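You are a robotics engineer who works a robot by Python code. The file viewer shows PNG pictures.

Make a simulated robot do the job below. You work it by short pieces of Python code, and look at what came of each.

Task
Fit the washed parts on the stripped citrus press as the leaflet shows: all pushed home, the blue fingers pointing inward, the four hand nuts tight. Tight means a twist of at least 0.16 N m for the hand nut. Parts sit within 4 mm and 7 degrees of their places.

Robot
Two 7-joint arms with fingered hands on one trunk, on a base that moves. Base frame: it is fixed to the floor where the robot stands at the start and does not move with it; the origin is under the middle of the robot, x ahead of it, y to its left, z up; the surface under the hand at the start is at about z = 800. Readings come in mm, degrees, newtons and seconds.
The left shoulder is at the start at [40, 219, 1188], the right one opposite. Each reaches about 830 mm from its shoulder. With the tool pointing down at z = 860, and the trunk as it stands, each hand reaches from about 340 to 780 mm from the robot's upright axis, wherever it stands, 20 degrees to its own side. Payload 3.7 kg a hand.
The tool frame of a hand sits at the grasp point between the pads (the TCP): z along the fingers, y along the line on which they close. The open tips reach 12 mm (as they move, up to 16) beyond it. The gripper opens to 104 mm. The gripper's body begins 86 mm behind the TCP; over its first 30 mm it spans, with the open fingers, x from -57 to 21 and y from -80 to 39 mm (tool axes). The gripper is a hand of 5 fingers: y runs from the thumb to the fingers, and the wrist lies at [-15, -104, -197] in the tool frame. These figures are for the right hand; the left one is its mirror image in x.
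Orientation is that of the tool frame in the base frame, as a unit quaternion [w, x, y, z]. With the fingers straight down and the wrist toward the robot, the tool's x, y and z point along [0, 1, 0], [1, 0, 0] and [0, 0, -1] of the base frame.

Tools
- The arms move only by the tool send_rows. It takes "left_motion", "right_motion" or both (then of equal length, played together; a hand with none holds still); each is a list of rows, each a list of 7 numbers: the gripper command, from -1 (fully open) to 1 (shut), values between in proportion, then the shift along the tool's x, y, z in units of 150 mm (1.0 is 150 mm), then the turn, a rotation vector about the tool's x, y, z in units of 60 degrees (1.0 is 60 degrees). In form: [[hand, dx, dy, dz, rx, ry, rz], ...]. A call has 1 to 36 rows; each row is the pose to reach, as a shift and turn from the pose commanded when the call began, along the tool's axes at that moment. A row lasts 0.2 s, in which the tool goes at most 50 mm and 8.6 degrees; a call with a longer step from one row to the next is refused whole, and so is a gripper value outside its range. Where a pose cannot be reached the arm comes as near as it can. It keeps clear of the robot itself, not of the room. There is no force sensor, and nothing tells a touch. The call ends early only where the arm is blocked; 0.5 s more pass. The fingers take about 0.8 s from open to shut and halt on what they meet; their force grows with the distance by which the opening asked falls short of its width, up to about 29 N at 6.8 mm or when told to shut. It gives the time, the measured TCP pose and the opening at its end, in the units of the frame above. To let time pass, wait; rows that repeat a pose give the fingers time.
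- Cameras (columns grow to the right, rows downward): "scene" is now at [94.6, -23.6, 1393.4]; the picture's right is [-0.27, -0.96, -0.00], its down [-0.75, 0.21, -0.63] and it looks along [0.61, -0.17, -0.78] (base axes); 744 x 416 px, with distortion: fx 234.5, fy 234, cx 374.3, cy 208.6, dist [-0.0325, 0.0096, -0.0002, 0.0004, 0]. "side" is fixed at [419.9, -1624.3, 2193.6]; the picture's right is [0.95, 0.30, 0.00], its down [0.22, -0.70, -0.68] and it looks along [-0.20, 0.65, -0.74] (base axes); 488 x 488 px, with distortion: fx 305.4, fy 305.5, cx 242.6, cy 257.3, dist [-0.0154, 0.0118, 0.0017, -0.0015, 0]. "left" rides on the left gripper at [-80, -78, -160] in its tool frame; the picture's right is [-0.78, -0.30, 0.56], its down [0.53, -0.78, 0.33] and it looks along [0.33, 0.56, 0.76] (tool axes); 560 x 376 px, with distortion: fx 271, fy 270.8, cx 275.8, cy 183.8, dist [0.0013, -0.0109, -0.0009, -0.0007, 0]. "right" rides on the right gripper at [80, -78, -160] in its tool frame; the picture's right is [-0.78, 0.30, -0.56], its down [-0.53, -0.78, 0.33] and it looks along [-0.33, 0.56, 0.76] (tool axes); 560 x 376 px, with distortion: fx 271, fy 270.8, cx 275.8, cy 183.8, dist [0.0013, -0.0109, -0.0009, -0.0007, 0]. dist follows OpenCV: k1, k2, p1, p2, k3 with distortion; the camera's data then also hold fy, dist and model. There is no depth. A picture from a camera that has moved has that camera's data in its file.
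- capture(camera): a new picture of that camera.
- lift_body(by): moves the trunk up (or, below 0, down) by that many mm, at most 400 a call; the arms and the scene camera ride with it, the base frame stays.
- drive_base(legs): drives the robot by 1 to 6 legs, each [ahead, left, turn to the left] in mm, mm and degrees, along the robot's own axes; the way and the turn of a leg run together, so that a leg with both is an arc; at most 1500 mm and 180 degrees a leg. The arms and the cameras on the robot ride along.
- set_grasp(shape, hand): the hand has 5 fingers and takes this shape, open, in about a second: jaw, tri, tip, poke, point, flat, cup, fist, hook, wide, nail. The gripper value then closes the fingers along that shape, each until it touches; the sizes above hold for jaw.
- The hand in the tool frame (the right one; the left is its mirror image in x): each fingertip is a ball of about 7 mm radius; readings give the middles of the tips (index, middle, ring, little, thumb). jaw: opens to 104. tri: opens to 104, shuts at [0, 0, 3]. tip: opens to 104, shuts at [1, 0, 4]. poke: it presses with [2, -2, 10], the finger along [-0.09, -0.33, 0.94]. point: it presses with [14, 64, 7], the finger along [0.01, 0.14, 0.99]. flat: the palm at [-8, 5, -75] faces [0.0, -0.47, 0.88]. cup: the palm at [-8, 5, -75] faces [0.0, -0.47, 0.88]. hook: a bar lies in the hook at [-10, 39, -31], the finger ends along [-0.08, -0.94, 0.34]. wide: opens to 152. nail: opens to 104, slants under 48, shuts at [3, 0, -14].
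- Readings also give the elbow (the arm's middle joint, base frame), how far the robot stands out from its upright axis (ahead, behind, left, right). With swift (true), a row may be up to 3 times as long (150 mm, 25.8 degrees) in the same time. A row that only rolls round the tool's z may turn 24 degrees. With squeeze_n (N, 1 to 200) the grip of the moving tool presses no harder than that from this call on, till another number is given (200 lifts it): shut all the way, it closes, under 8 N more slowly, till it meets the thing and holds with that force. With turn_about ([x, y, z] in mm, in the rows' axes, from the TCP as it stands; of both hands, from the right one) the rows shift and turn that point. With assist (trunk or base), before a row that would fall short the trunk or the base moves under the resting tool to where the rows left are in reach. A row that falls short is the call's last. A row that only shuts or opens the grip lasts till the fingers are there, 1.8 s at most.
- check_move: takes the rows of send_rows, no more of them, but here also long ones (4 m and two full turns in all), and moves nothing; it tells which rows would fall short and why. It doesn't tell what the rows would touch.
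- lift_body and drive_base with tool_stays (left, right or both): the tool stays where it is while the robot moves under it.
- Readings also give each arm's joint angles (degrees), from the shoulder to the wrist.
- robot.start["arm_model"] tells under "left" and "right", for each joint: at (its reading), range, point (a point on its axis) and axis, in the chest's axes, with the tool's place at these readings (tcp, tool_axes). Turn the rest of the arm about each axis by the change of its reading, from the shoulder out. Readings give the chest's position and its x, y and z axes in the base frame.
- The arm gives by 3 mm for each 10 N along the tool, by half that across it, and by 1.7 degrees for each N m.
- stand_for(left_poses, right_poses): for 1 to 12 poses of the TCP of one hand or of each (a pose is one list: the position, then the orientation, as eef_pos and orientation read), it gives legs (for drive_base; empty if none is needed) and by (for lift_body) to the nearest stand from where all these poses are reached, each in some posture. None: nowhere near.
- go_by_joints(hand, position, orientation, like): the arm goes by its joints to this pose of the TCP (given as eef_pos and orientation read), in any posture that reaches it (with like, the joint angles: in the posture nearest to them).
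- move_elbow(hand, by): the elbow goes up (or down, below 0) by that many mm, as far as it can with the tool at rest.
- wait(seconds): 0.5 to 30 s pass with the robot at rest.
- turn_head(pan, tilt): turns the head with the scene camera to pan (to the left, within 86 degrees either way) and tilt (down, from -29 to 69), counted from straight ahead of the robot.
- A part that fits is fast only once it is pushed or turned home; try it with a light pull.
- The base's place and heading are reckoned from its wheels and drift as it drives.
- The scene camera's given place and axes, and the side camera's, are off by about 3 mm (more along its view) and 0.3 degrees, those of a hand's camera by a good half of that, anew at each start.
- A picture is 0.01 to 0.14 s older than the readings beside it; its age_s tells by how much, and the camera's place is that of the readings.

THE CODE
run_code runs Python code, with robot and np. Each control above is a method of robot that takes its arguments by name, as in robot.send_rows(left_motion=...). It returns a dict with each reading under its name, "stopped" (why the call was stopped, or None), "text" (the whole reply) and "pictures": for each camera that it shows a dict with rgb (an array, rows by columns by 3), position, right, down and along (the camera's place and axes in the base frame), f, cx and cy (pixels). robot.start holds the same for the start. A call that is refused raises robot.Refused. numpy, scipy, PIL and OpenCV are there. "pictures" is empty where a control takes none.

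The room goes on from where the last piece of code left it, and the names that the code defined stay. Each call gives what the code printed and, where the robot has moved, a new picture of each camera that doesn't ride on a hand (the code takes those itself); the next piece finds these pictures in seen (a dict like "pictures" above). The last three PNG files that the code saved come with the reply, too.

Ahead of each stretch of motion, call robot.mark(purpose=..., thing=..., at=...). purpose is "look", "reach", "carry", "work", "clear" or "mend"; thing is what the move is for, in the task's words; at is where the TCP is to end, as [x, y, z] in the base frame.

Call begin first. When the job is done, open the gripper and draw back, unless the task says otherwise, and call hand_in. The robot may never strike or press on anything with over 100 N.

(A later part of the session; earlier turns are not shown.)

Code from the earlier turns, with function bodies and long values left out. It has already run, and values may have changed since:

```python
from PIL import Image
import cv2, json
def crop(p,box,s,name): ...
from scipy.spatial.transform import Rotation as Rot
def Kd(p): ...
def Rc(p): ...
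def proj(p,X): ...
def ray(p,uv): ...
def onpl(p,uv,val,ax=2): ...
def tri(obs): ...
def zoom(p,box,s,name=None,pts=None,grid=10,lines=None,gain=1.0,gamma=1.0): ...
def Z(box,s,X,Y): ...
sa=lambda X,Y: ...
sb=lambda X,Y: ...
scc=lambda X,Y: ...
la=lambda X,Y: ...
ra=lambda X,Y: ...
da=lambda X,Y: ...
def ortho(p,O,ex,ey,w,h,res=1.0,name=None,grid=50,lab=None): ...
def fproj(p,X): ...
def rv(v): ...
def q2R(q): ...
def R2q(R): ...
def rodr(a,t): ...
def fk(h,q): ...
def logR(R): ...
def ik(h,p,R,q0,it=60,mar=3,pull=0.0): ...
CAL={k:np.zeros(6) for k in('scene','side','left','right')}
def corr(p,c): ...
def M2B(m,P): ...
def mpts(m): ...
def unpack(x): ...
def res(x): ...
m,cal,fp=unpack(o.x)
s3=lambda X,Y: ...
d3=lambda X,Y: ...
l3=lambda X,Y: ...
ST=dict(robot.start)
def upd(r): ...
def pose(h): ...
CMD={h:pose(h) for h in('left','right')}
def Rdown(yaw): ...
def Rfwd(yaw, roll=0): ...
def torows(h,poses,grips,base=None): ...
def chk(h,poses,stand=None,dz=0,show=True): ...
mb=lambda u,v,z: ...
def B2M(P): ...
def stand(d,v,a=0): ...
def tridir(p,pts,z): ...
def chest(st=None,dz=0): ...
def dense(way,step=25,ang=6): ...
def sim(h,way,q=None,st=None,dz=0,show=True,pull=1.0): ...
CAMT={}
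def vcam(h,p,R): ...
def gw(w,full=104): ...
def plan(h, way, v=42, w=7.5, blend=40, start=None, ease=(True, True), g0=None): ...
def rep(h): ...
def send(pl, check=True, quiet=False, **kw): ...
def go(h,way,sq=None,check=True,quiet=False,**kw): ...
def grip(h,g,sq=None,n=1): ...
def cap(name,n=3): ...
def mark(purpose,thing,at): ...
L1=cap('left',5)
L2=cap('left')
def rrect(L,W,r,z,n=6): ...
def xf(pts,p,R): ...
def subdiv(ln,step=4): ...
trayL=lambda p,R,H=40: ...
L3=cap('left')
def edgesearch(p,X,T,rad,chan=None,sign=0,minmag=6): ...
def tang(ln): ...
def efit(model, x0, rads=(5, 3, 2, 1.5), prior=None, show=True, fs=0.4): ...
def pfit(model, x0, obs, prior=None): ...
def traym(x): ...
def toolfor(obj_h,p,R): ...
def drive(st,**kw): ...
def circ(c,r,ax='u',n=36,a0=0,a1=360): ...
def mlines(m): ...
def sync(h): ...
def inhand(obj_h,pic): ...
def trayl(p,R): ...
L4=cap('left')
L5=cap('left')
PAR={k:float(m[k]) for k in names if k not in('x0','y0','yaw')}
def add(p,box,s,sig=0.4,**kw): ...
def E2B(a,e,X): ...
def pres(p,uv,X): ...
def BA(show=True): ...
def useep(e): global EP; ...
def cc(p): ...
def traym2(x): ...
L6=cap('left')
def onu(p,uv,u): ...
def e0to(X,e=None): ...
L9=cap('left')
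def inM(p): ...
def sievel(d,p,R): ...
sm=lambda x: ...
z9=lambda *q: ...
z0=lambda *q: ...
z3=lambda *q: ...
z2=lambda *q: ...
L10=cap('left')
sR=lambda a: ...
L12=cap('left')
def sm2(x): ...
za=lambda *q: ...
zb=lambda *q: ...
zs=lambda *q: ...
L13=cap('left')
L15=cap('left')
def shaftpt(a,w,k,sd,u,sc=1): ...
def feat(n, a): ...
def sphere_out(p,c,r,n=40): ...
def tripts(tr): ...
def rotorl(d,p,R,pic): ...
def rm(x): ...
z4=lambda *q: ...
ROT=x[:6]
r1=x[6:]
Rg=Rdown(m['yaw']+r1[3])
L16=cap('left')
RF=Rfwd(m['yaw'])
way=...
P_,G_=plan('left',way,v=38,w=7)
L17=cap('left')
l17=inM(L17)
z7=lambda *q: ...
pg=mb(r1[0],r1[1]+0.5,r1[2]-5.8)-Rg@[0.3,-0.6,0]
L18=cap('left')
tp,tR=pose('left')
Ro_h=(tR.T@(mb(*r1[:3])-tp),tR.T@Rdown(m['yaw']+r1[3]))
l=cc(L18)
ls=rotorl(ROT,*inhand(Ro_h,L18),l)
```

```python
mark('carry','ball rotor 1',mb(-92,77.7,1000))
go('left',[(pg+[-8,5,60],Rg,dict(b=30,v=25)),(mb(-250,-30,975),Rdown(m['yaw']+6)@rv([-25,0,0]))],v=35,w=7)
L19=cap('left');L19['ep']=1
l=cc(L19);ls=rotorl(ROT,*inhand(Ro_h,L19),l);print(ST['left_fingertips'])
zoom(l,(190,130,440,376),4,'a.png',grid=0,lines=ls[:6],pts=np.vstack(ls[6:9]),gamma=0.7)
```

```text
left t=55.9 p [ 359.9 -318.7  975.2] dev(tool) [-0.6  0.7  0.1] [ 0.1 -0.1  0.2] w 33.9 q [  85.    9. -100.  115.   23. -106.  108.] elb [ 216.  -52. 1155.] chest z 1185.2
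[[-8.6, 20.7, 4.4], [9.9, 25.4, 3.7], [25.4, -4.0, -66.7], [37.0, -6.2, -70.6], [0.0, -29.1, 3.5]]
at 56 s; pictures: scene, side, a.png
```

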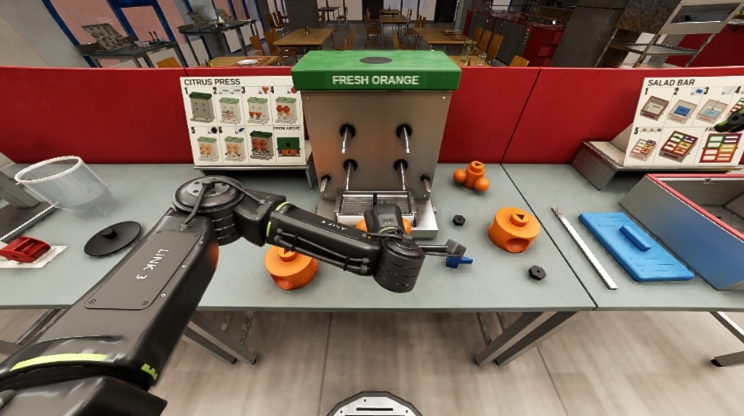

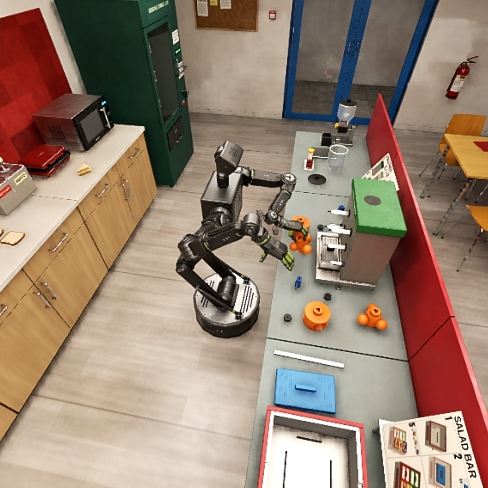

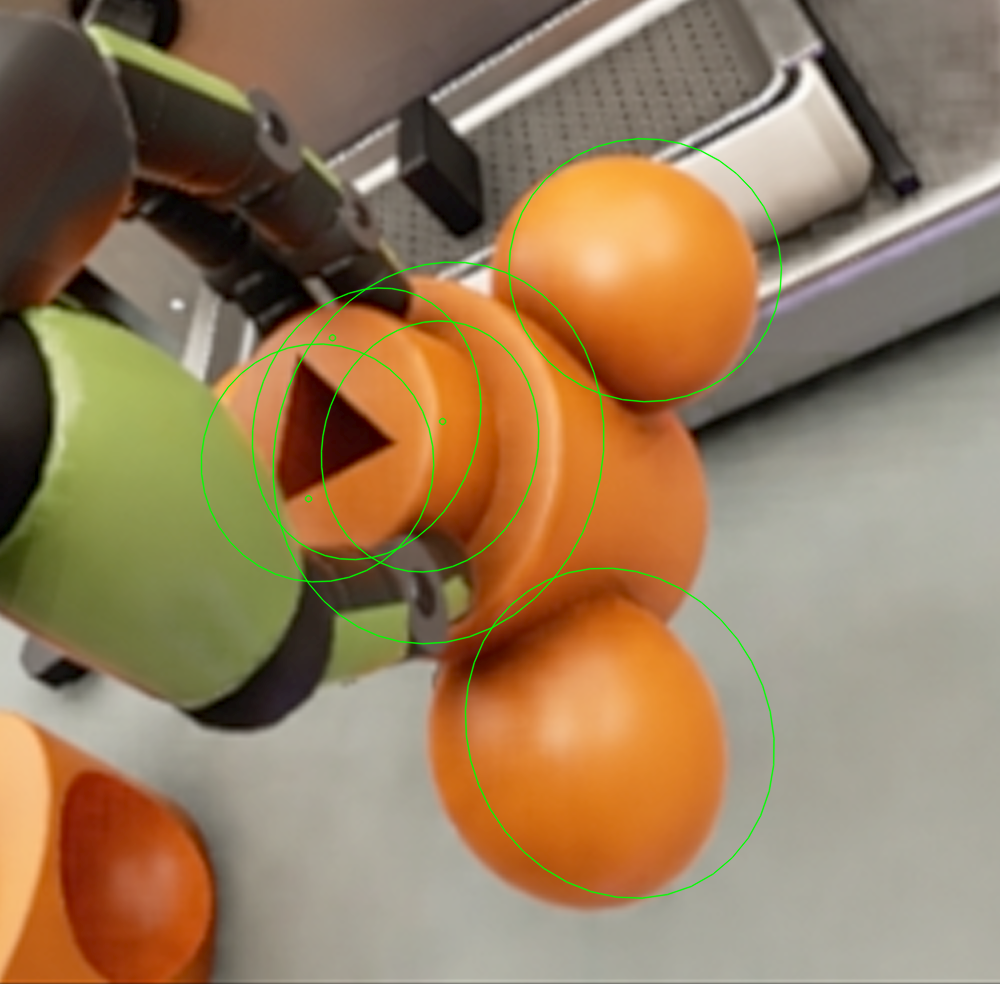

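```python
def inT(p):
    # hand camera expressed in its own tool frame (no pose noise)
    h=p['name'];q=corr(dict(vcam(h,np.zeros(3),np.eye(3)),rgb=p['rgb']),CAL[h]);return q
# better estimate of the nominal mount from all pictures taken
for h,ps in(('left',[L1,L2,L3,L4,L5,L6,L9,L10,L12,L13,L15,L16,L17,L18,L19]),):
    a=np.array([p['tool'][1].T@(p['position']-p['tool'][0]) for p in ps]);r_=Rot.from_matrix([Rc(p)@p['tool'][1] for p in ps])
    print(a.mean(0).round(2).tolist(),a.std(0).round(2).tolist(),r_.mean().as_matrix().round(4).tolist(),np.degrees((r_*r_.mean().inv()).as_rotvec()).std(0).round(3).tolist())
    CAMT[h]=(a.mean(0),r_.mean().as_matrix())
Mx=np.diag([-1,1,1.]);CAMT['right']=(Mx@CAMT['left'][0],Mx@CAMT['left'][1]@Mx)
print(CAMT['right'])
def isorange(rgb):
    f=rgb.astype(float);return (f[...,0]>1.25*f[...,1])&(f[...,0]>1.7*f[...,2])&(f[...,0]>60)
def handmask(p):
    f=p['rgb'].astype(float);dark=(f.max(2)<95)&~isorange(p['rgb'])&(f[...,0]<1.8*f[...,1]+8);green=(f[...,1]>1.05*f[...,0])&(f[...,1]>1.3*f[...,2])
    return cv2.dilate((dark|green).astype(np.uint8),np.ones((5,5)))>0
def tri_edges(p,R,tr=16.6):
    T=tripts(tr);return [xf(np.array([T[i]+(T[(i+1)%3]-T[i])*t for t in np.linspace(.15,.85,12)]),p,R) for i in range(3)]
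l=inT(L19)
def rmodel(x): return rotorl(ROT,x[:3],rv(x[3:6]),l)
o=[(l,z7(299,352),6),(l,z7(397,441),7),(l,z7(283,503),8)]
o+=[(l,z7(*q),3) for q in[(429,740),(480,862),(590,909),(690,865),(727,765),(680,635)]]+[(l,z7(*q),5) for q in[(493,270),(540,185),(630,154),(720,195),(759,285),(720,385)]]
o+=[(l,z7(*q),2) for q in[(450,287),(530,350),(564,450),(530,568)]]+[(l,z7(*q),0) for q in[(400,322),(437,410),(415,500),(270,330)]]
x=pfit(rmodel,[5,-2,-5,0,0,0],o);print(x)
ls=rmodel(x);zoom(l,(190,130,440,376),4,'a.png',grid=0,lines=ls[:6],pts=np.vstack(ls[6:9]),gamma=0.7)
```

```text
[-80.13, -77.75, -158.95] [0.89, 0.68, 0.78] [[-0.776, -0.2957, 0.5571], [0.535, -0.7764, 0.3331], [0.3341, 0.5565, 0.7607]] [0.067, 0.083, 0.08]
(array([  80.1,  -77.8, -158.9]), array([[-0.8,  0.3, -0.6],
       [-0.5, -0.8,  0.3],
       [-0.3,  0.6,  0.8]]))
res [ 0.7 -0.2  0.7 -0.3 -2.9  1.4  0.4 -0.2  0.  -0.   0.3 -0.2  0.3 -0.  -0.7  0.   0.4 -0.4  1.6  1.9 -0.4 -0.5 -0.7 -0.2  0.1 -1.5]
[ 7.   0.4 -3.7  1.3 -1.6  2.7]
at 56 s; pictures: a.png
```

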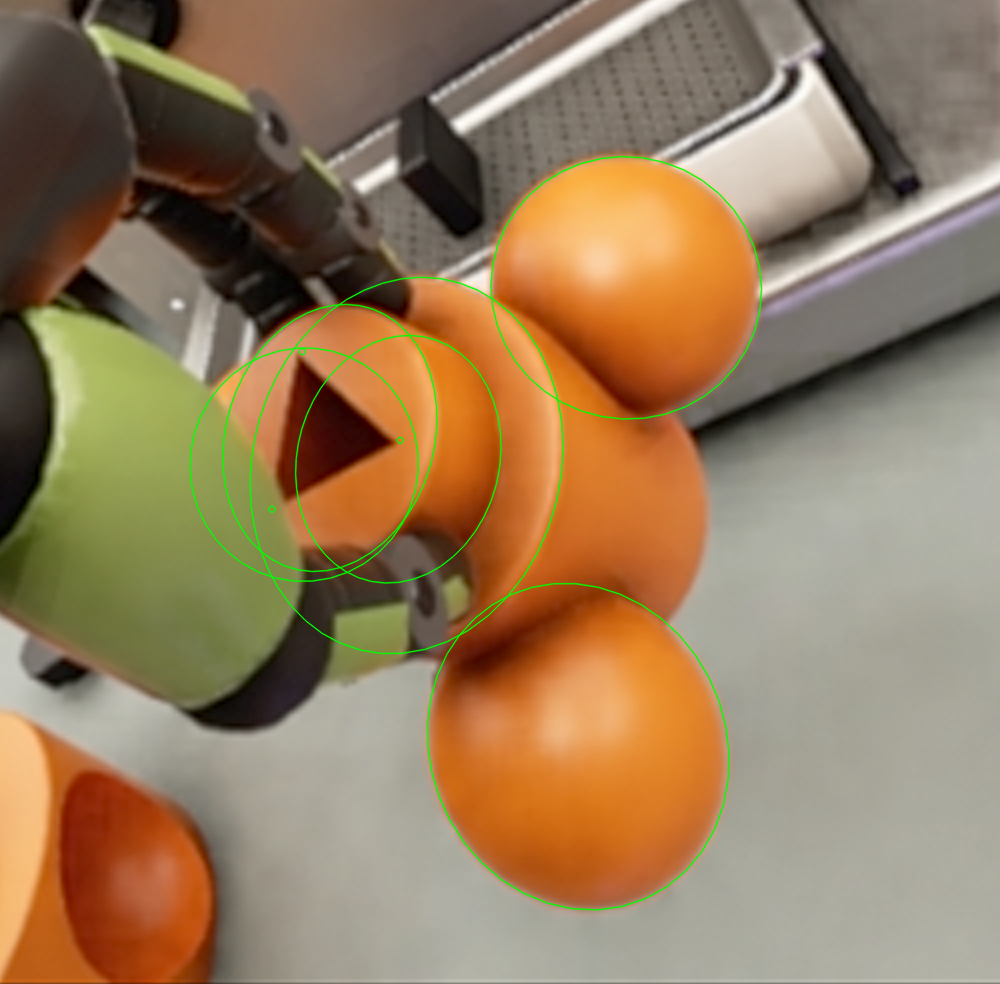

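```python
def camtool(p):
    h=p['name'];R=Rc(p);U,_,Vt=np.linalg.svd(R);R=U@Vt
    tR=R.T@CAMT[h][1];return p['position']-tR@CAMT[h][0],tR
_cap0=cap
def cap(name,n=3):
    p=_cap0(name,n);p['ep']=EP
    if name in CMD: p['tool']=camtool(p)
    return p
Ro_h=(x[:3],rv(x[3:6]))
RF=Rfwd(m['yaw'])
way=[(mb(-258,40,1000),Rdown(m['yaw'])@rv([-60,0,0]),dict(b=60)),toolfor(Ro_h,mb(-234,m['s'],m['zl']),RF)]
go('left',way,v=35,w=7)
L20=cap('left');S20=cap('scene');print(ST['left_fingertips'],L20['tool'][0])
l=cc(L20);ls=rotorl(ROT,*inhand(Ro_h,L20),l)
zoom(l,(100,0,560,376),3,'a.png',grid=20,lines=ls[:6]+mlines(m),pts=np.vstack(ls[6:9]),gamma=0.7)
s=cc(S20);ls=rotorl(ROT,*inhand(Ro_h,L20),s)
zoom(s,(280,140,440,290),7,'b.png',grid=10,lines=ls[:6]+mlines(m))
```

```text
left t=58.6 p [ 369.3 -215.2 1001.5] dev(tool) [0.3 1.6 2.1] [-0.1 -0.4  0.3] w 33.9 q [  58.   26. -111.  102.  -74. -108.  110.] elb [ 136.   33. 1022.] chest z 1186.7
[[-8.4, 21.3, 2.5], [9.9, 25.4, 3.7], [25.4, -4.0, -66.7], [37.0, -6.2, -70.6], [1.3, -29.8, 1.8]] [ 368.3 -215.4 1001.7]
at 59 s; pictures: scene, side, a.png, b.png
```

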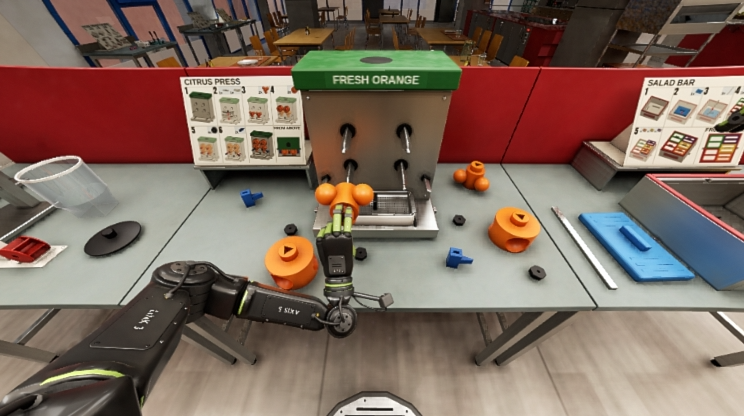

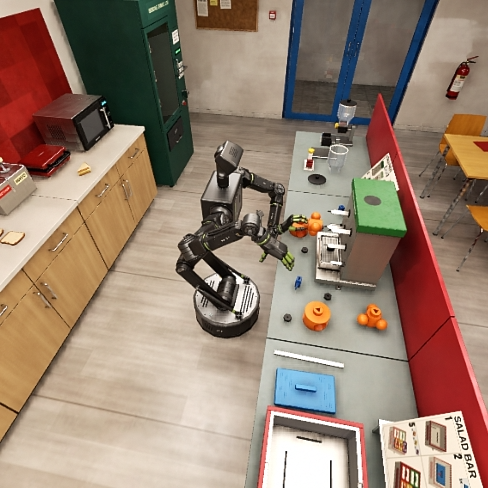

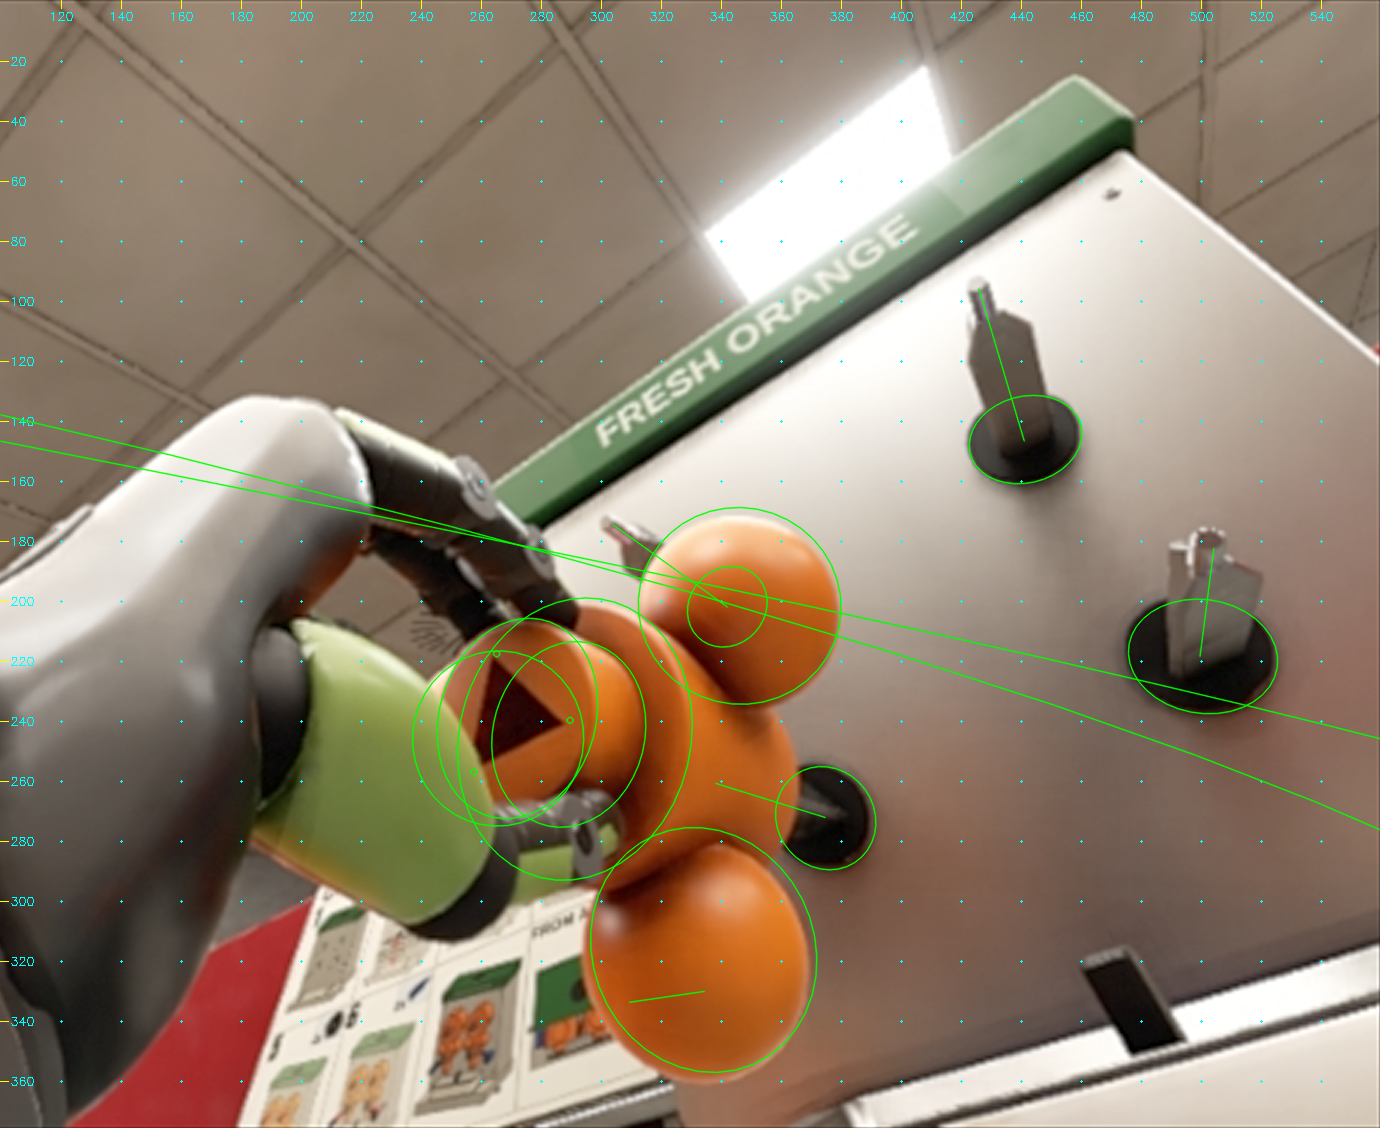

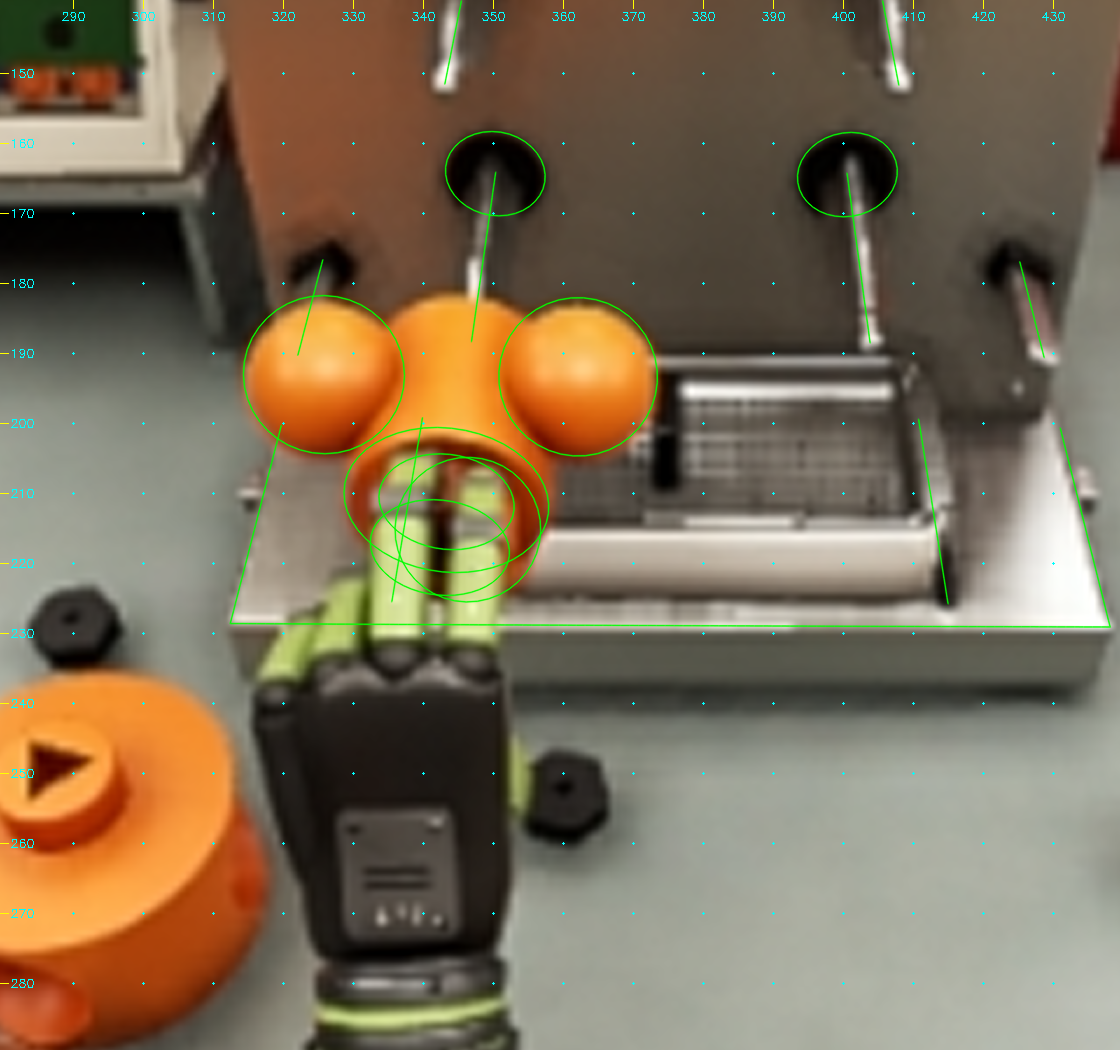

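```python
def sidecol(p,ln,d=2.5):
    u=fproj(p,ln);t=fproj(p,ln+tang(ln)*0.5)-u;t/=np.linalg.norm(t,axis=1)[:,None]+1e-9;n=np.stack([t[:,1],-t[:,0]],1)
    c=u.mean(0);n*=np.sign(((u-c)*n).sum(1).mean())
    H,W=p['rgb'].shape[:2];g=lambda w:p['rgb'][np.clip(w[:,1].round().astype(int),0,H-1),np.clip(w[:,0].round().astype(int),0,W-1)].astype(float)
    return g(u-n*d),g(u+n*d)
org=lambda c:(c[:,0]>1.22*c[:,1])&(c[:,0]>1.9*c[:,2])&(c[:,0]>70)
drk=lambda c:c.max(1)<62
grn=lambda c:(c[:,1]>1.03*c[:,0])&(c[:,1]>1.25*c[:,2])
def shaftc(w,u=0): return np.array([u,m['s']*(1 if w[1]=='L' else -1),m['zu'] if w[0]=='U' else m['zl']])
def collar(p,w,n=60):
    # silhouette of the collar disc (press frame)
    c=shaftc(w);ln=circ(c,PAR['cr'],n=n);d=p['position']-c;r=ln-c
    ln[:,0]=-PAR['ct']*np.clip(0.5-2*(r@d)/np.linalg.norm(d[1:])/PAR['cr'],0,1);return ln
def drawitems(p,items,box,s,name=None,gamma=0.75):
    pts=[it[1][it[2]['sel']] if len(it)>2 and 'sel' in it[2] else it[1] for it in items if it[0]['rgb'] is p['rgb']]
    im=zoom(p,box,s,None,grid=0,gamma=gamma)
    for u in fproj(p,np.vstack(pts)): cv2.circle(im,(int(((u[0]-box[0]+.5)*s-.5)*16),int(((u[1]-box[1]+.5)*s-.5)*16)),20,(0,255,0),-1,cv2.LINE_AA,4)
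    if name: Image.fromarray(im).save(name)
    return im
def locate(pic,free=('UL','UR','LL','LR'),tips={},sig=(1.5,.15),show=True,pts={}):
    p0=inM(pic);x=np.zeros(6)
    for rad in(3,2,1.2):
        q=corr(p0,x);sel={}
        for w in free:
            i,o=sidecol(q,collar(q,w),rad+0.5 if pic['name']!='scene' else 2);sel[w]=drk(i)&(o.mean(1)>i.mean(1)+35)&~org(o)&~grn(o)
        lines={w:collar(q,w) for w in free}
        def pr(x):
            q=corr(p0,x);r=list(x/np.repeat(sig,3))
            for w,uv in tips.items(): r+=list((fproj(q,shaftc(w,-m['Lt']))[0]-uv)/0.4)
            for n_,uv in pts.items(): r+=list((fproj(q,np.array(feat(n_,PAR),float))[0]-uv)/0.5)
            return r
        mod=lambda x:[(corr(p0,x),lines[w],dict(sel=sel[w],w=0.45,chan=lambda im:im.mean(2))) for w in free]
        x=efit(mod,x,rads=(rad,),prior=pr,show=False)
    if show: print(pic['name'],'cam corr',x.round(2).tolist(),'n',[int(s.sum()) for s in sel.values()],'res %.2f'%np.median(np.abs(efit.last.fun)),np.round(pr(x)[6:],1))
    q=corr(p0,x);q['items']=mod(x);return q
RFM=Rfwd(0)
def rotor_items(q,p,R,sel=None,rad=2.5):
    ls=rotorl(ROT,p,R,q);L_=ls[3:6]+[ls[2],ls[0]]
    if q['name']!='scene': L_+=tri_edges(p,R)
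    else: L_=L_[:3]
    if sel is None:
        sel=[]
        for k,ln in enumerate(L_):
            i,o=sidecol(q,ln,rad)
            if k<3:
                s_=org(i)&~org(o)&~drk(o)&~grn(o)
                if q['name']!='scene': s_&=~(q['mask'][tuple(np.clip(fproj(q,ln).round().astype(int)[:,::-1],0,[375,559]).T)]) if 'mask' in q else True
            elif k<5: s_=org(i)&~org(o)&(o.max(1)>100)&~grn(o)
            else:
                u=fproj(q,ln).round().astype(int);s_=~handmask(q)[u[:,1],u[:,0]] if False else np.ones(len(ln),bool)
            sel.append(s_)
    return [(q,ln,dict(sel=s_)) for ln,s_ in zip(L_,sel)],sel
def fitpart(items,cams,p0,R0_,rads=(4,2.5,1.5,1.2),sig=(4,3)):
    x=np.zeros(6)
    for rad in rads:
        sels=[items(q,p0+x[:3],rv(x[3:])@R0_,None,min(rad,3)+0.7)[1] for q in cams]
        mod=lambda x:sum([items(q,p0+x[:3],rv(x[3:])@R0_,s_)[0] for q,s_ in zip(cams,sels)],[])
        x=efit(mod,x,rads=(rad,),prior=lambda x:x/np.repeat(sig,3),show=rad==rads[-1])
    fitpart.items=mod(x)
    return p0+x[:3],rv(x[3:])@R0_
def partM(obj_h,pic):
    p,R=inhand(obj_h,pic);return B2M(p),rv([0,0,-m['yaw']])@R
def say(p,R,w,Ln=99,ref=RFM):
    c=shaftc(w);b=p+R[:,2]*Ln
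    print('face',p[0].round(1),(p-c)[1:].round(1),'back',b[0].round(1),(b-c)[1:].round(1),'rot(part axes)',np.degrees(logR(ref.T@R)).round(1))
l20=locate(L20,tips={'LR':z9(1210,541),'UR':z9(978,284),'UL':z9(608,523)},pts={'topR':z9(1112,194)})
s20=locate(S20,free=('UL','UR','LL','LR'),tips={'LR':Z((280,140),7,871,345),'UR':Z((280,140),7,898,84),'UL':Z((280,140),7,444,84)},sig=(1.5,.12))
p,R=fitpart(rotor_items,[l20],*partM(Ro_h,L20));say(p,R,'LL')
p,R=fitpart(rotor_items,[l20,s20],p,R);say(p,R,'LL')
drawitems(l20,fitpart.items+l20['items'],(220,80,540,376),4,'a.png');drawitems(s20,fitpart.items+s20['items'],(300,110,440,230),7,'b.png');
```

```text
left cam corr [1.23, 1.29, 0.84, -0.0, 0.07, -0.11] n [0, 42, 23, 30] res 0.11 [-0.2  2.5 -2.3  0.5  0.3 -1.7  0.   0. ]
scene cam corr [-0.14, -0.64, -1.29, 0.11, 0.02, -0.04] n [0, 46, 23, 46] res 0.08 [-0.7  1.  -0.1  2.5  0.3  1.9]
n 68 median |res| 0.10 inl 0.90
face -231.3 [1.7 1. ] back -132.3 [ 2.4 -0.2] rot(part axes) [0.7 0.4 1.3]
n 122 median |res| 0.22 inl 0.89
face -231.1 [1.8 1. ] back -132.2 [ 1.7 -1.5] rot(part axes) [ 1.5 -0.1  0.5]
at 59 s; pictures: a.png, b.png
```

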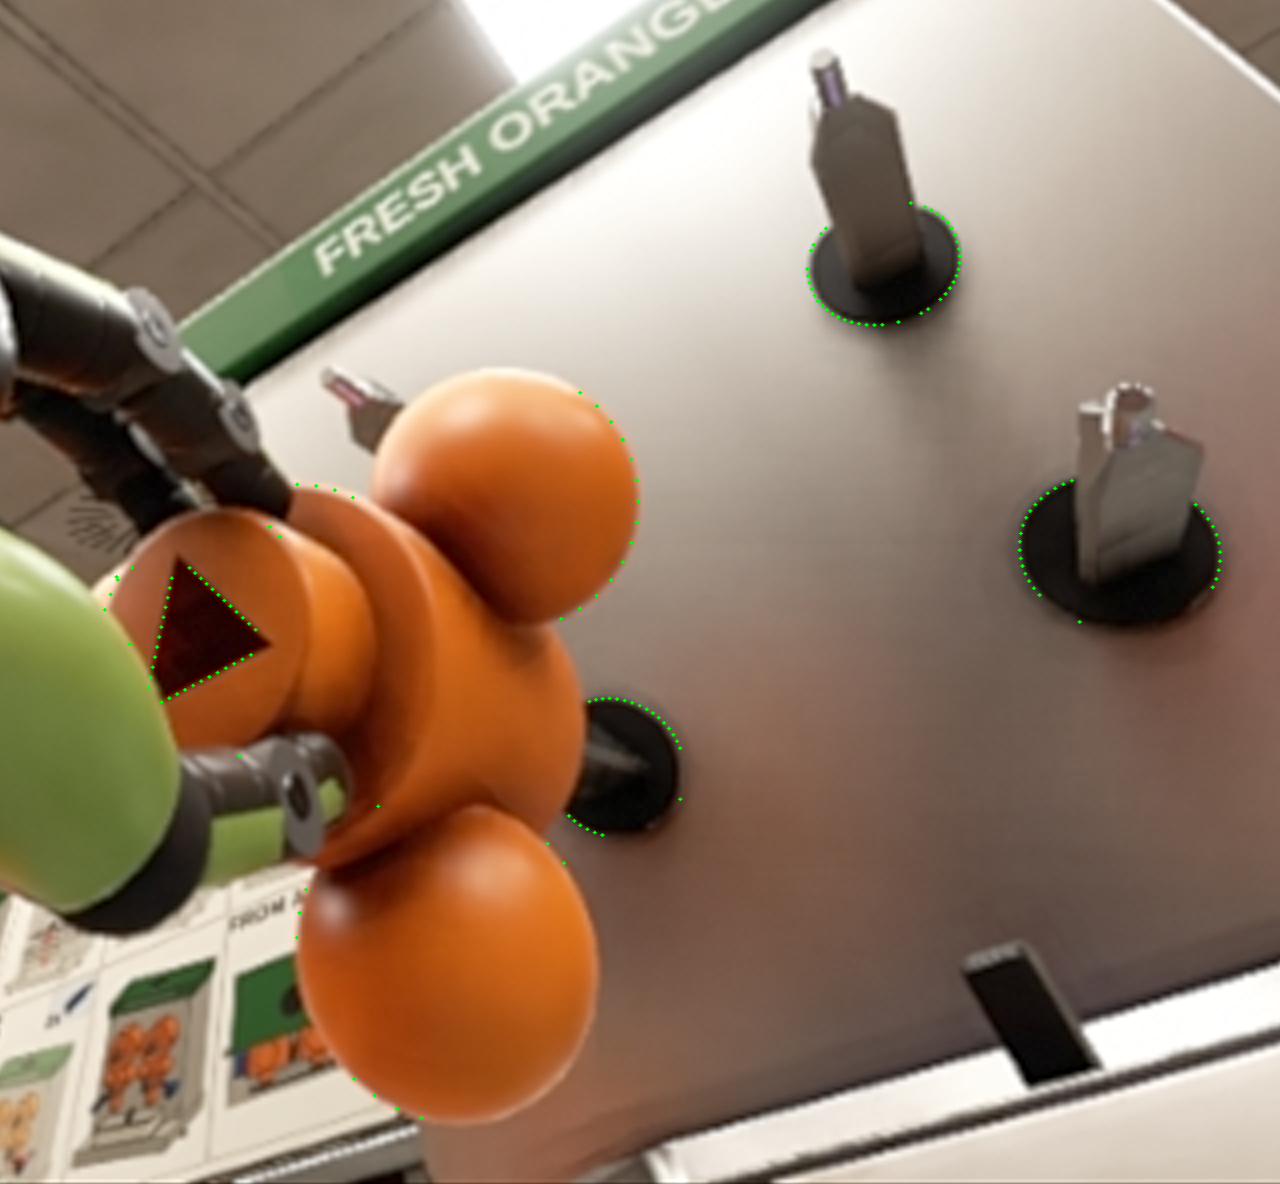

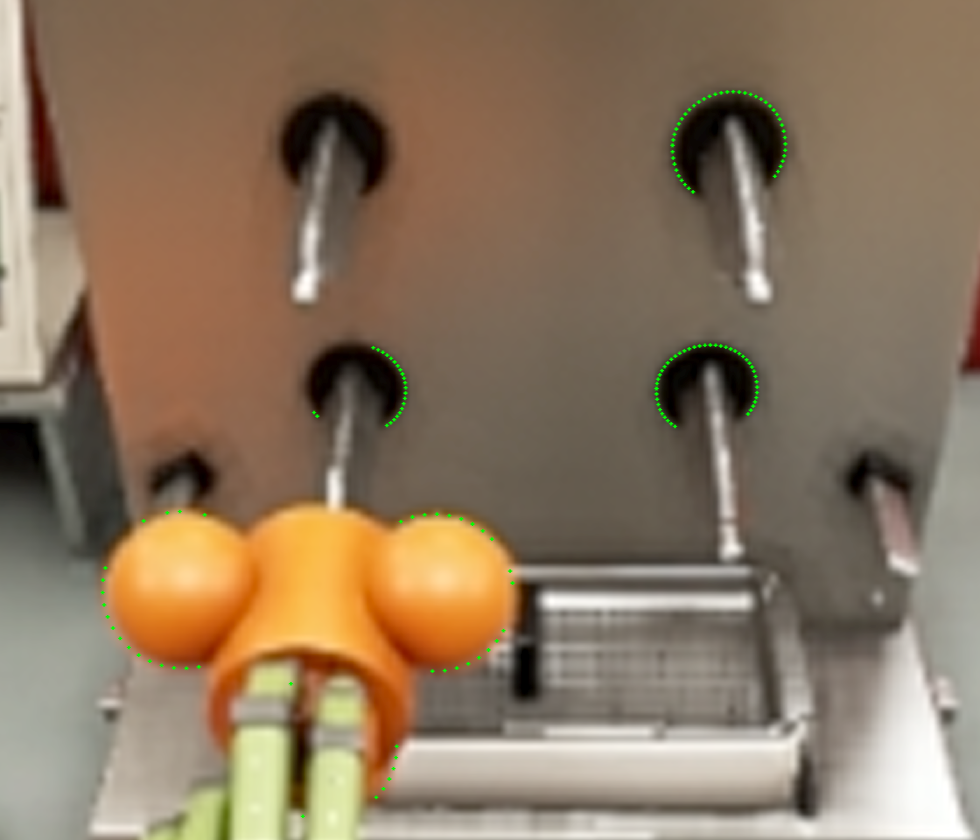

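```python
sat=lambda c:(c[:,0]-c[:,2])/(c[:,0]+8)
org=lambda c:(c[:,0]>1.15*c[:,1])&(sat(c)>0.58)&(c[:,0]>70)
RLEN=98.
def rotor_items(q,p,R,sel=None,rad=2.5):
    ls=rotorl(ROT,p,R,q);L_=ls[3:6]+[ls[2],ls[0],xf(circ([0,0,RLEN],ROT[2]-0.5,'z',72),p,R)]
    if q['name']!='scene': L_+=tri_edges(p,R)
    if sel is None:
        sel=[]
        for k,ln in enumerate(L_):
            i,o=sidecol(q,ln,rad if q['name']!='scene' else min(rad,2.2))
            if k<6: s_=(sat(i)>0.42)&(i[:,0]>90)&(i[:,0]>1.1*i[:,1])&(sat(o)<sat(i)-0.17)&~grn(o)&((o.max(1)>80) if k in(3,4) else True)&((sat(o)<0.6))
            else: s_=np.ones(len(ln),bool)
            if k in(3,4) and q['name']=='scene': s_[:]=False
            sel.append(s_)
    return [(q,ln,dict(sel=s_)) for ln,s_ in zip(L_,sel)],sel
p,R=fitpart(rotor_items,[l20],*partM(Ro_h,L20));say(p,R,'LL')
p,R=fitpart(rotor_items,[l20,s20],p,R);say(p,R,'LL')
a=drawitems(l20,fitpart.items,(230,150,400,376),4);b=drawitems(s20,fitpart.items,(300,160,390,230),8)
Image.fromarray(a).save('a.png');Image.fromarray(b).save('b.png')
```

```text
n 108 median |res| 0.28 inl 0.90
face -230.5 [2.3 1.3] back -131.5 [ 1.8 -1.6] rot(part axes) [ 1.7 -0.3  0.6]
n 180 median |res| 0.27 inl 0.89
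face -231.0 [2.  1.1] back -132.0 [ 1.6 -1.5] rot(part axes) [ 1.5 -0.2  0.7]
at 59 s; pictures: a.png, b.png
```

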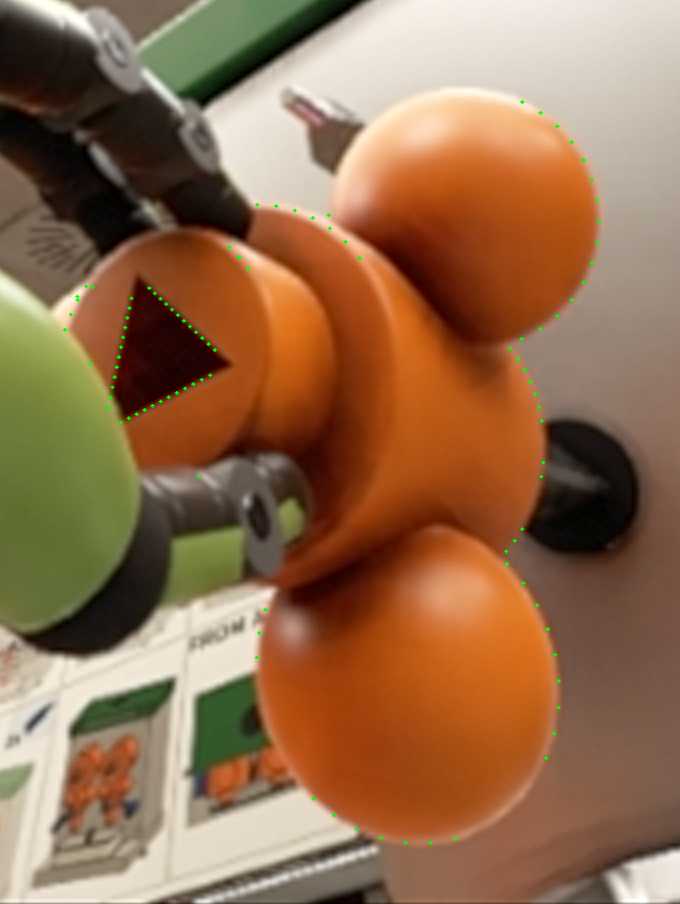

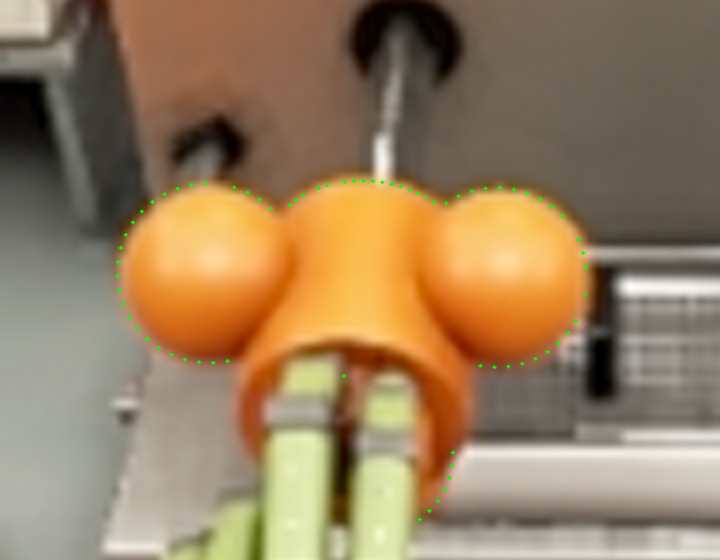

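```python
def relcmd(h,p,R):
    cp_,cR=CMD[h];return cR.T@(mb(*p)-cp_),cR.T@rv([0,0,m['yaw']])@R
def tgt(obj,w,u,R=None,off=(0,0)):
    c=shaftc(w,u)+[0,off[0],off[1]];return toolfor(obj,mb(*c),rv([0,0,m['yaw']])@(RFM if R is None else R))
Ro_c=relcmd('left',p,R)
go('left',[tgt(Ro_c,'LL',-223)+(dict(b=2,v=6),),tgt(Ro_c,'LL',-175)+(dict(v=9),)],w=2)
L21=cap('left');S21=cap('scene');print(ST['left_fingertips'])
l21=locate(L21,sig=(1.2,.12));s21=locate(S21,sig=(1.2,.1))
p,R=fitpart(rotor_items,[l21,s21],shaftc('LL',-175),RFM);say(p,R,'LL')
drawitems(l21,fitpart.items+l21['items'],(220,80,560,376),3,'a.png');
```

```text
left t=60.9 p [ 423.5 -211.5  999.7] dev(tool) [-0.2  0.8  0.3] [-0.3 -0.1  0. ] w 32.9 q [ 52.  24. -98.  90. -78. -97. 116.] elb [121.  18. 999.] chest z 1186.8
[[-9.4, 21.0, 2.7], [8.0, 25.1, 3.6], [25.4, -4.0, -66.7], [37.0, -6.2, -70.6], [1.5, -30.0, 2.6]]
left cam corr [2.74, 1.85, 2.42, 0.01, 0.01, -0.33] n [0, 31, 17, 29] res 0.13 []
scene cam corr [0.02, -1.79, -3.25, 0.02, -0.0, 0.01] n [44, 45, 41, 46] res 0.09 []
n 159 median |res| 0.23 inl 0.88
face -175.7 [-1.2 -1.2] back -76.7 [ 0.3 -0.2] rot(part axes) [-0.6  0.8  0.8]
at 61 s; pictures: scene, side, a.png
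```

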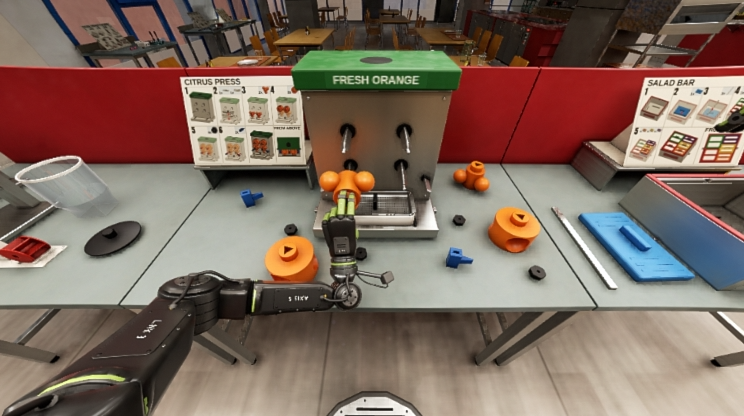

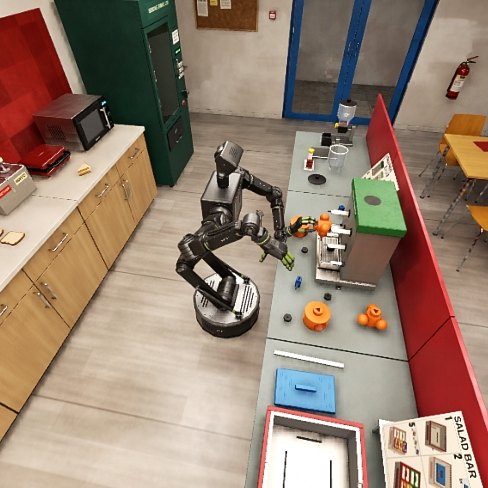

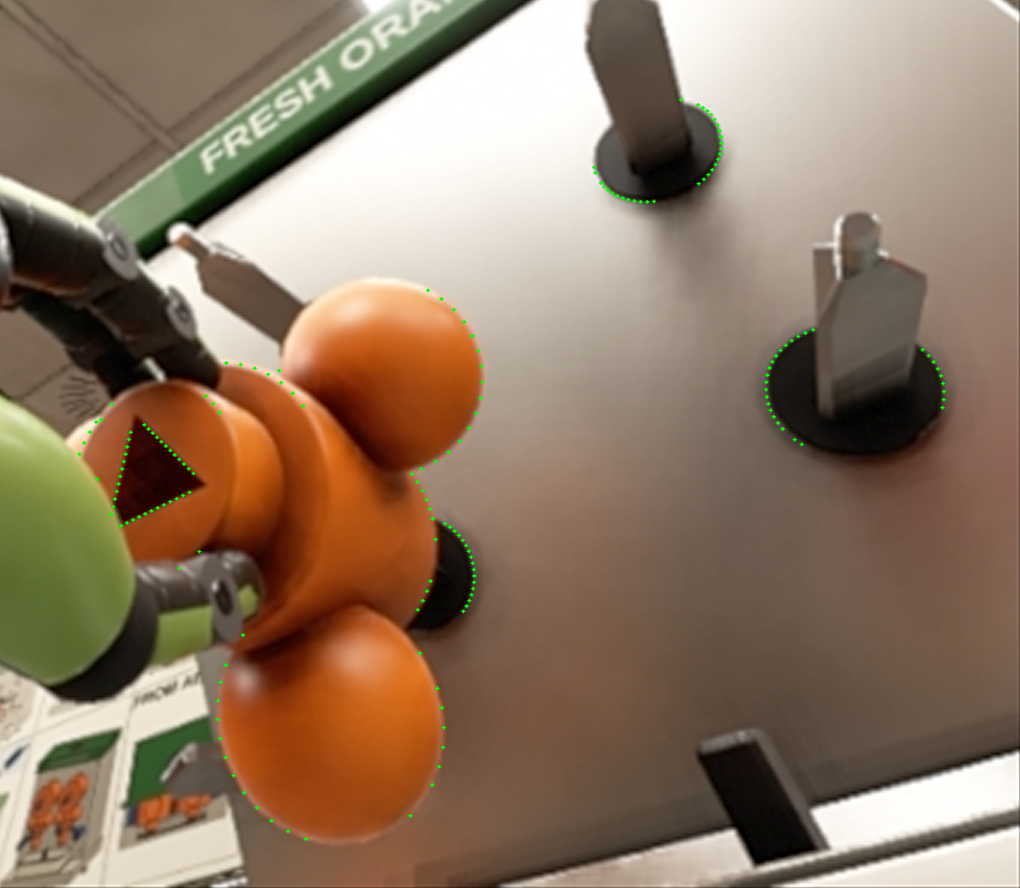

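```python
mark('work','ball rotor 1',tgt(Ro_c,'LL',-102)[0])
go('left',[tgt(Ro_c,'LL',-112,off=(0.4,0.3))+(dict(b=0,v=14),),tgt(Ro_c,'LL',-96,off=(0.4,0.3))+(dict(v=5),)],w=2)
L22=cap('left');S22=cap('scene');print(ST['left_fingertips'])
l22=locate(L22,free=('LR','UR'),sig=(1.2,.12));s22=locate(S22,free=('UL','UR','LR'),sig=(1.2,.1))
p,R=fitpart(rotor_items,[l22,s22],shaftc('LL',-102),RFM);say(p,R,'LL')
drawitems(l22,fitpart.items+l22['items'],(160,40,560,376),3,'a.png');drawitems(s22,fitpart.items+s22['items'],(300,110,440,230),7,'b.png');
```

```text
left t=63.3 p [ 497.  -200.1 1001.6] dev(tool) [ 2.4  2.7 -4.2] [-0.2 -0.  -0.1] w 33.4 q [ 56.  18. -96.  74. -73. -89. 126.] elb [ 147.   -7. 1012.] chest z 1185.8
[[-9.3, 21.1, 3.3], [8.0, 25.8, 3.5], [25.4, -4.0, -66.7], [37.0, -6.2, -70.6], [1.5, -30.0, 2.6]]
left cam corr [0.05, 1.54, 0.18, 0.03, 0.01, 0.09] n [29, 19] res 0.06 []
scene cam corr [-0.07, -1.58, -5.27, 0.03, -0.01, 0.02] n [42, 47, 47] res 0.11 []
n 100 median |res| 0.20 inl 0.84
face -104.2 [2.5 0.6] back -5.2 [2.2 0.8] rot(part axes) [-0.1 -0.2  0.6]
at 63 s; pictures: scene, side, a.png, b.png
```

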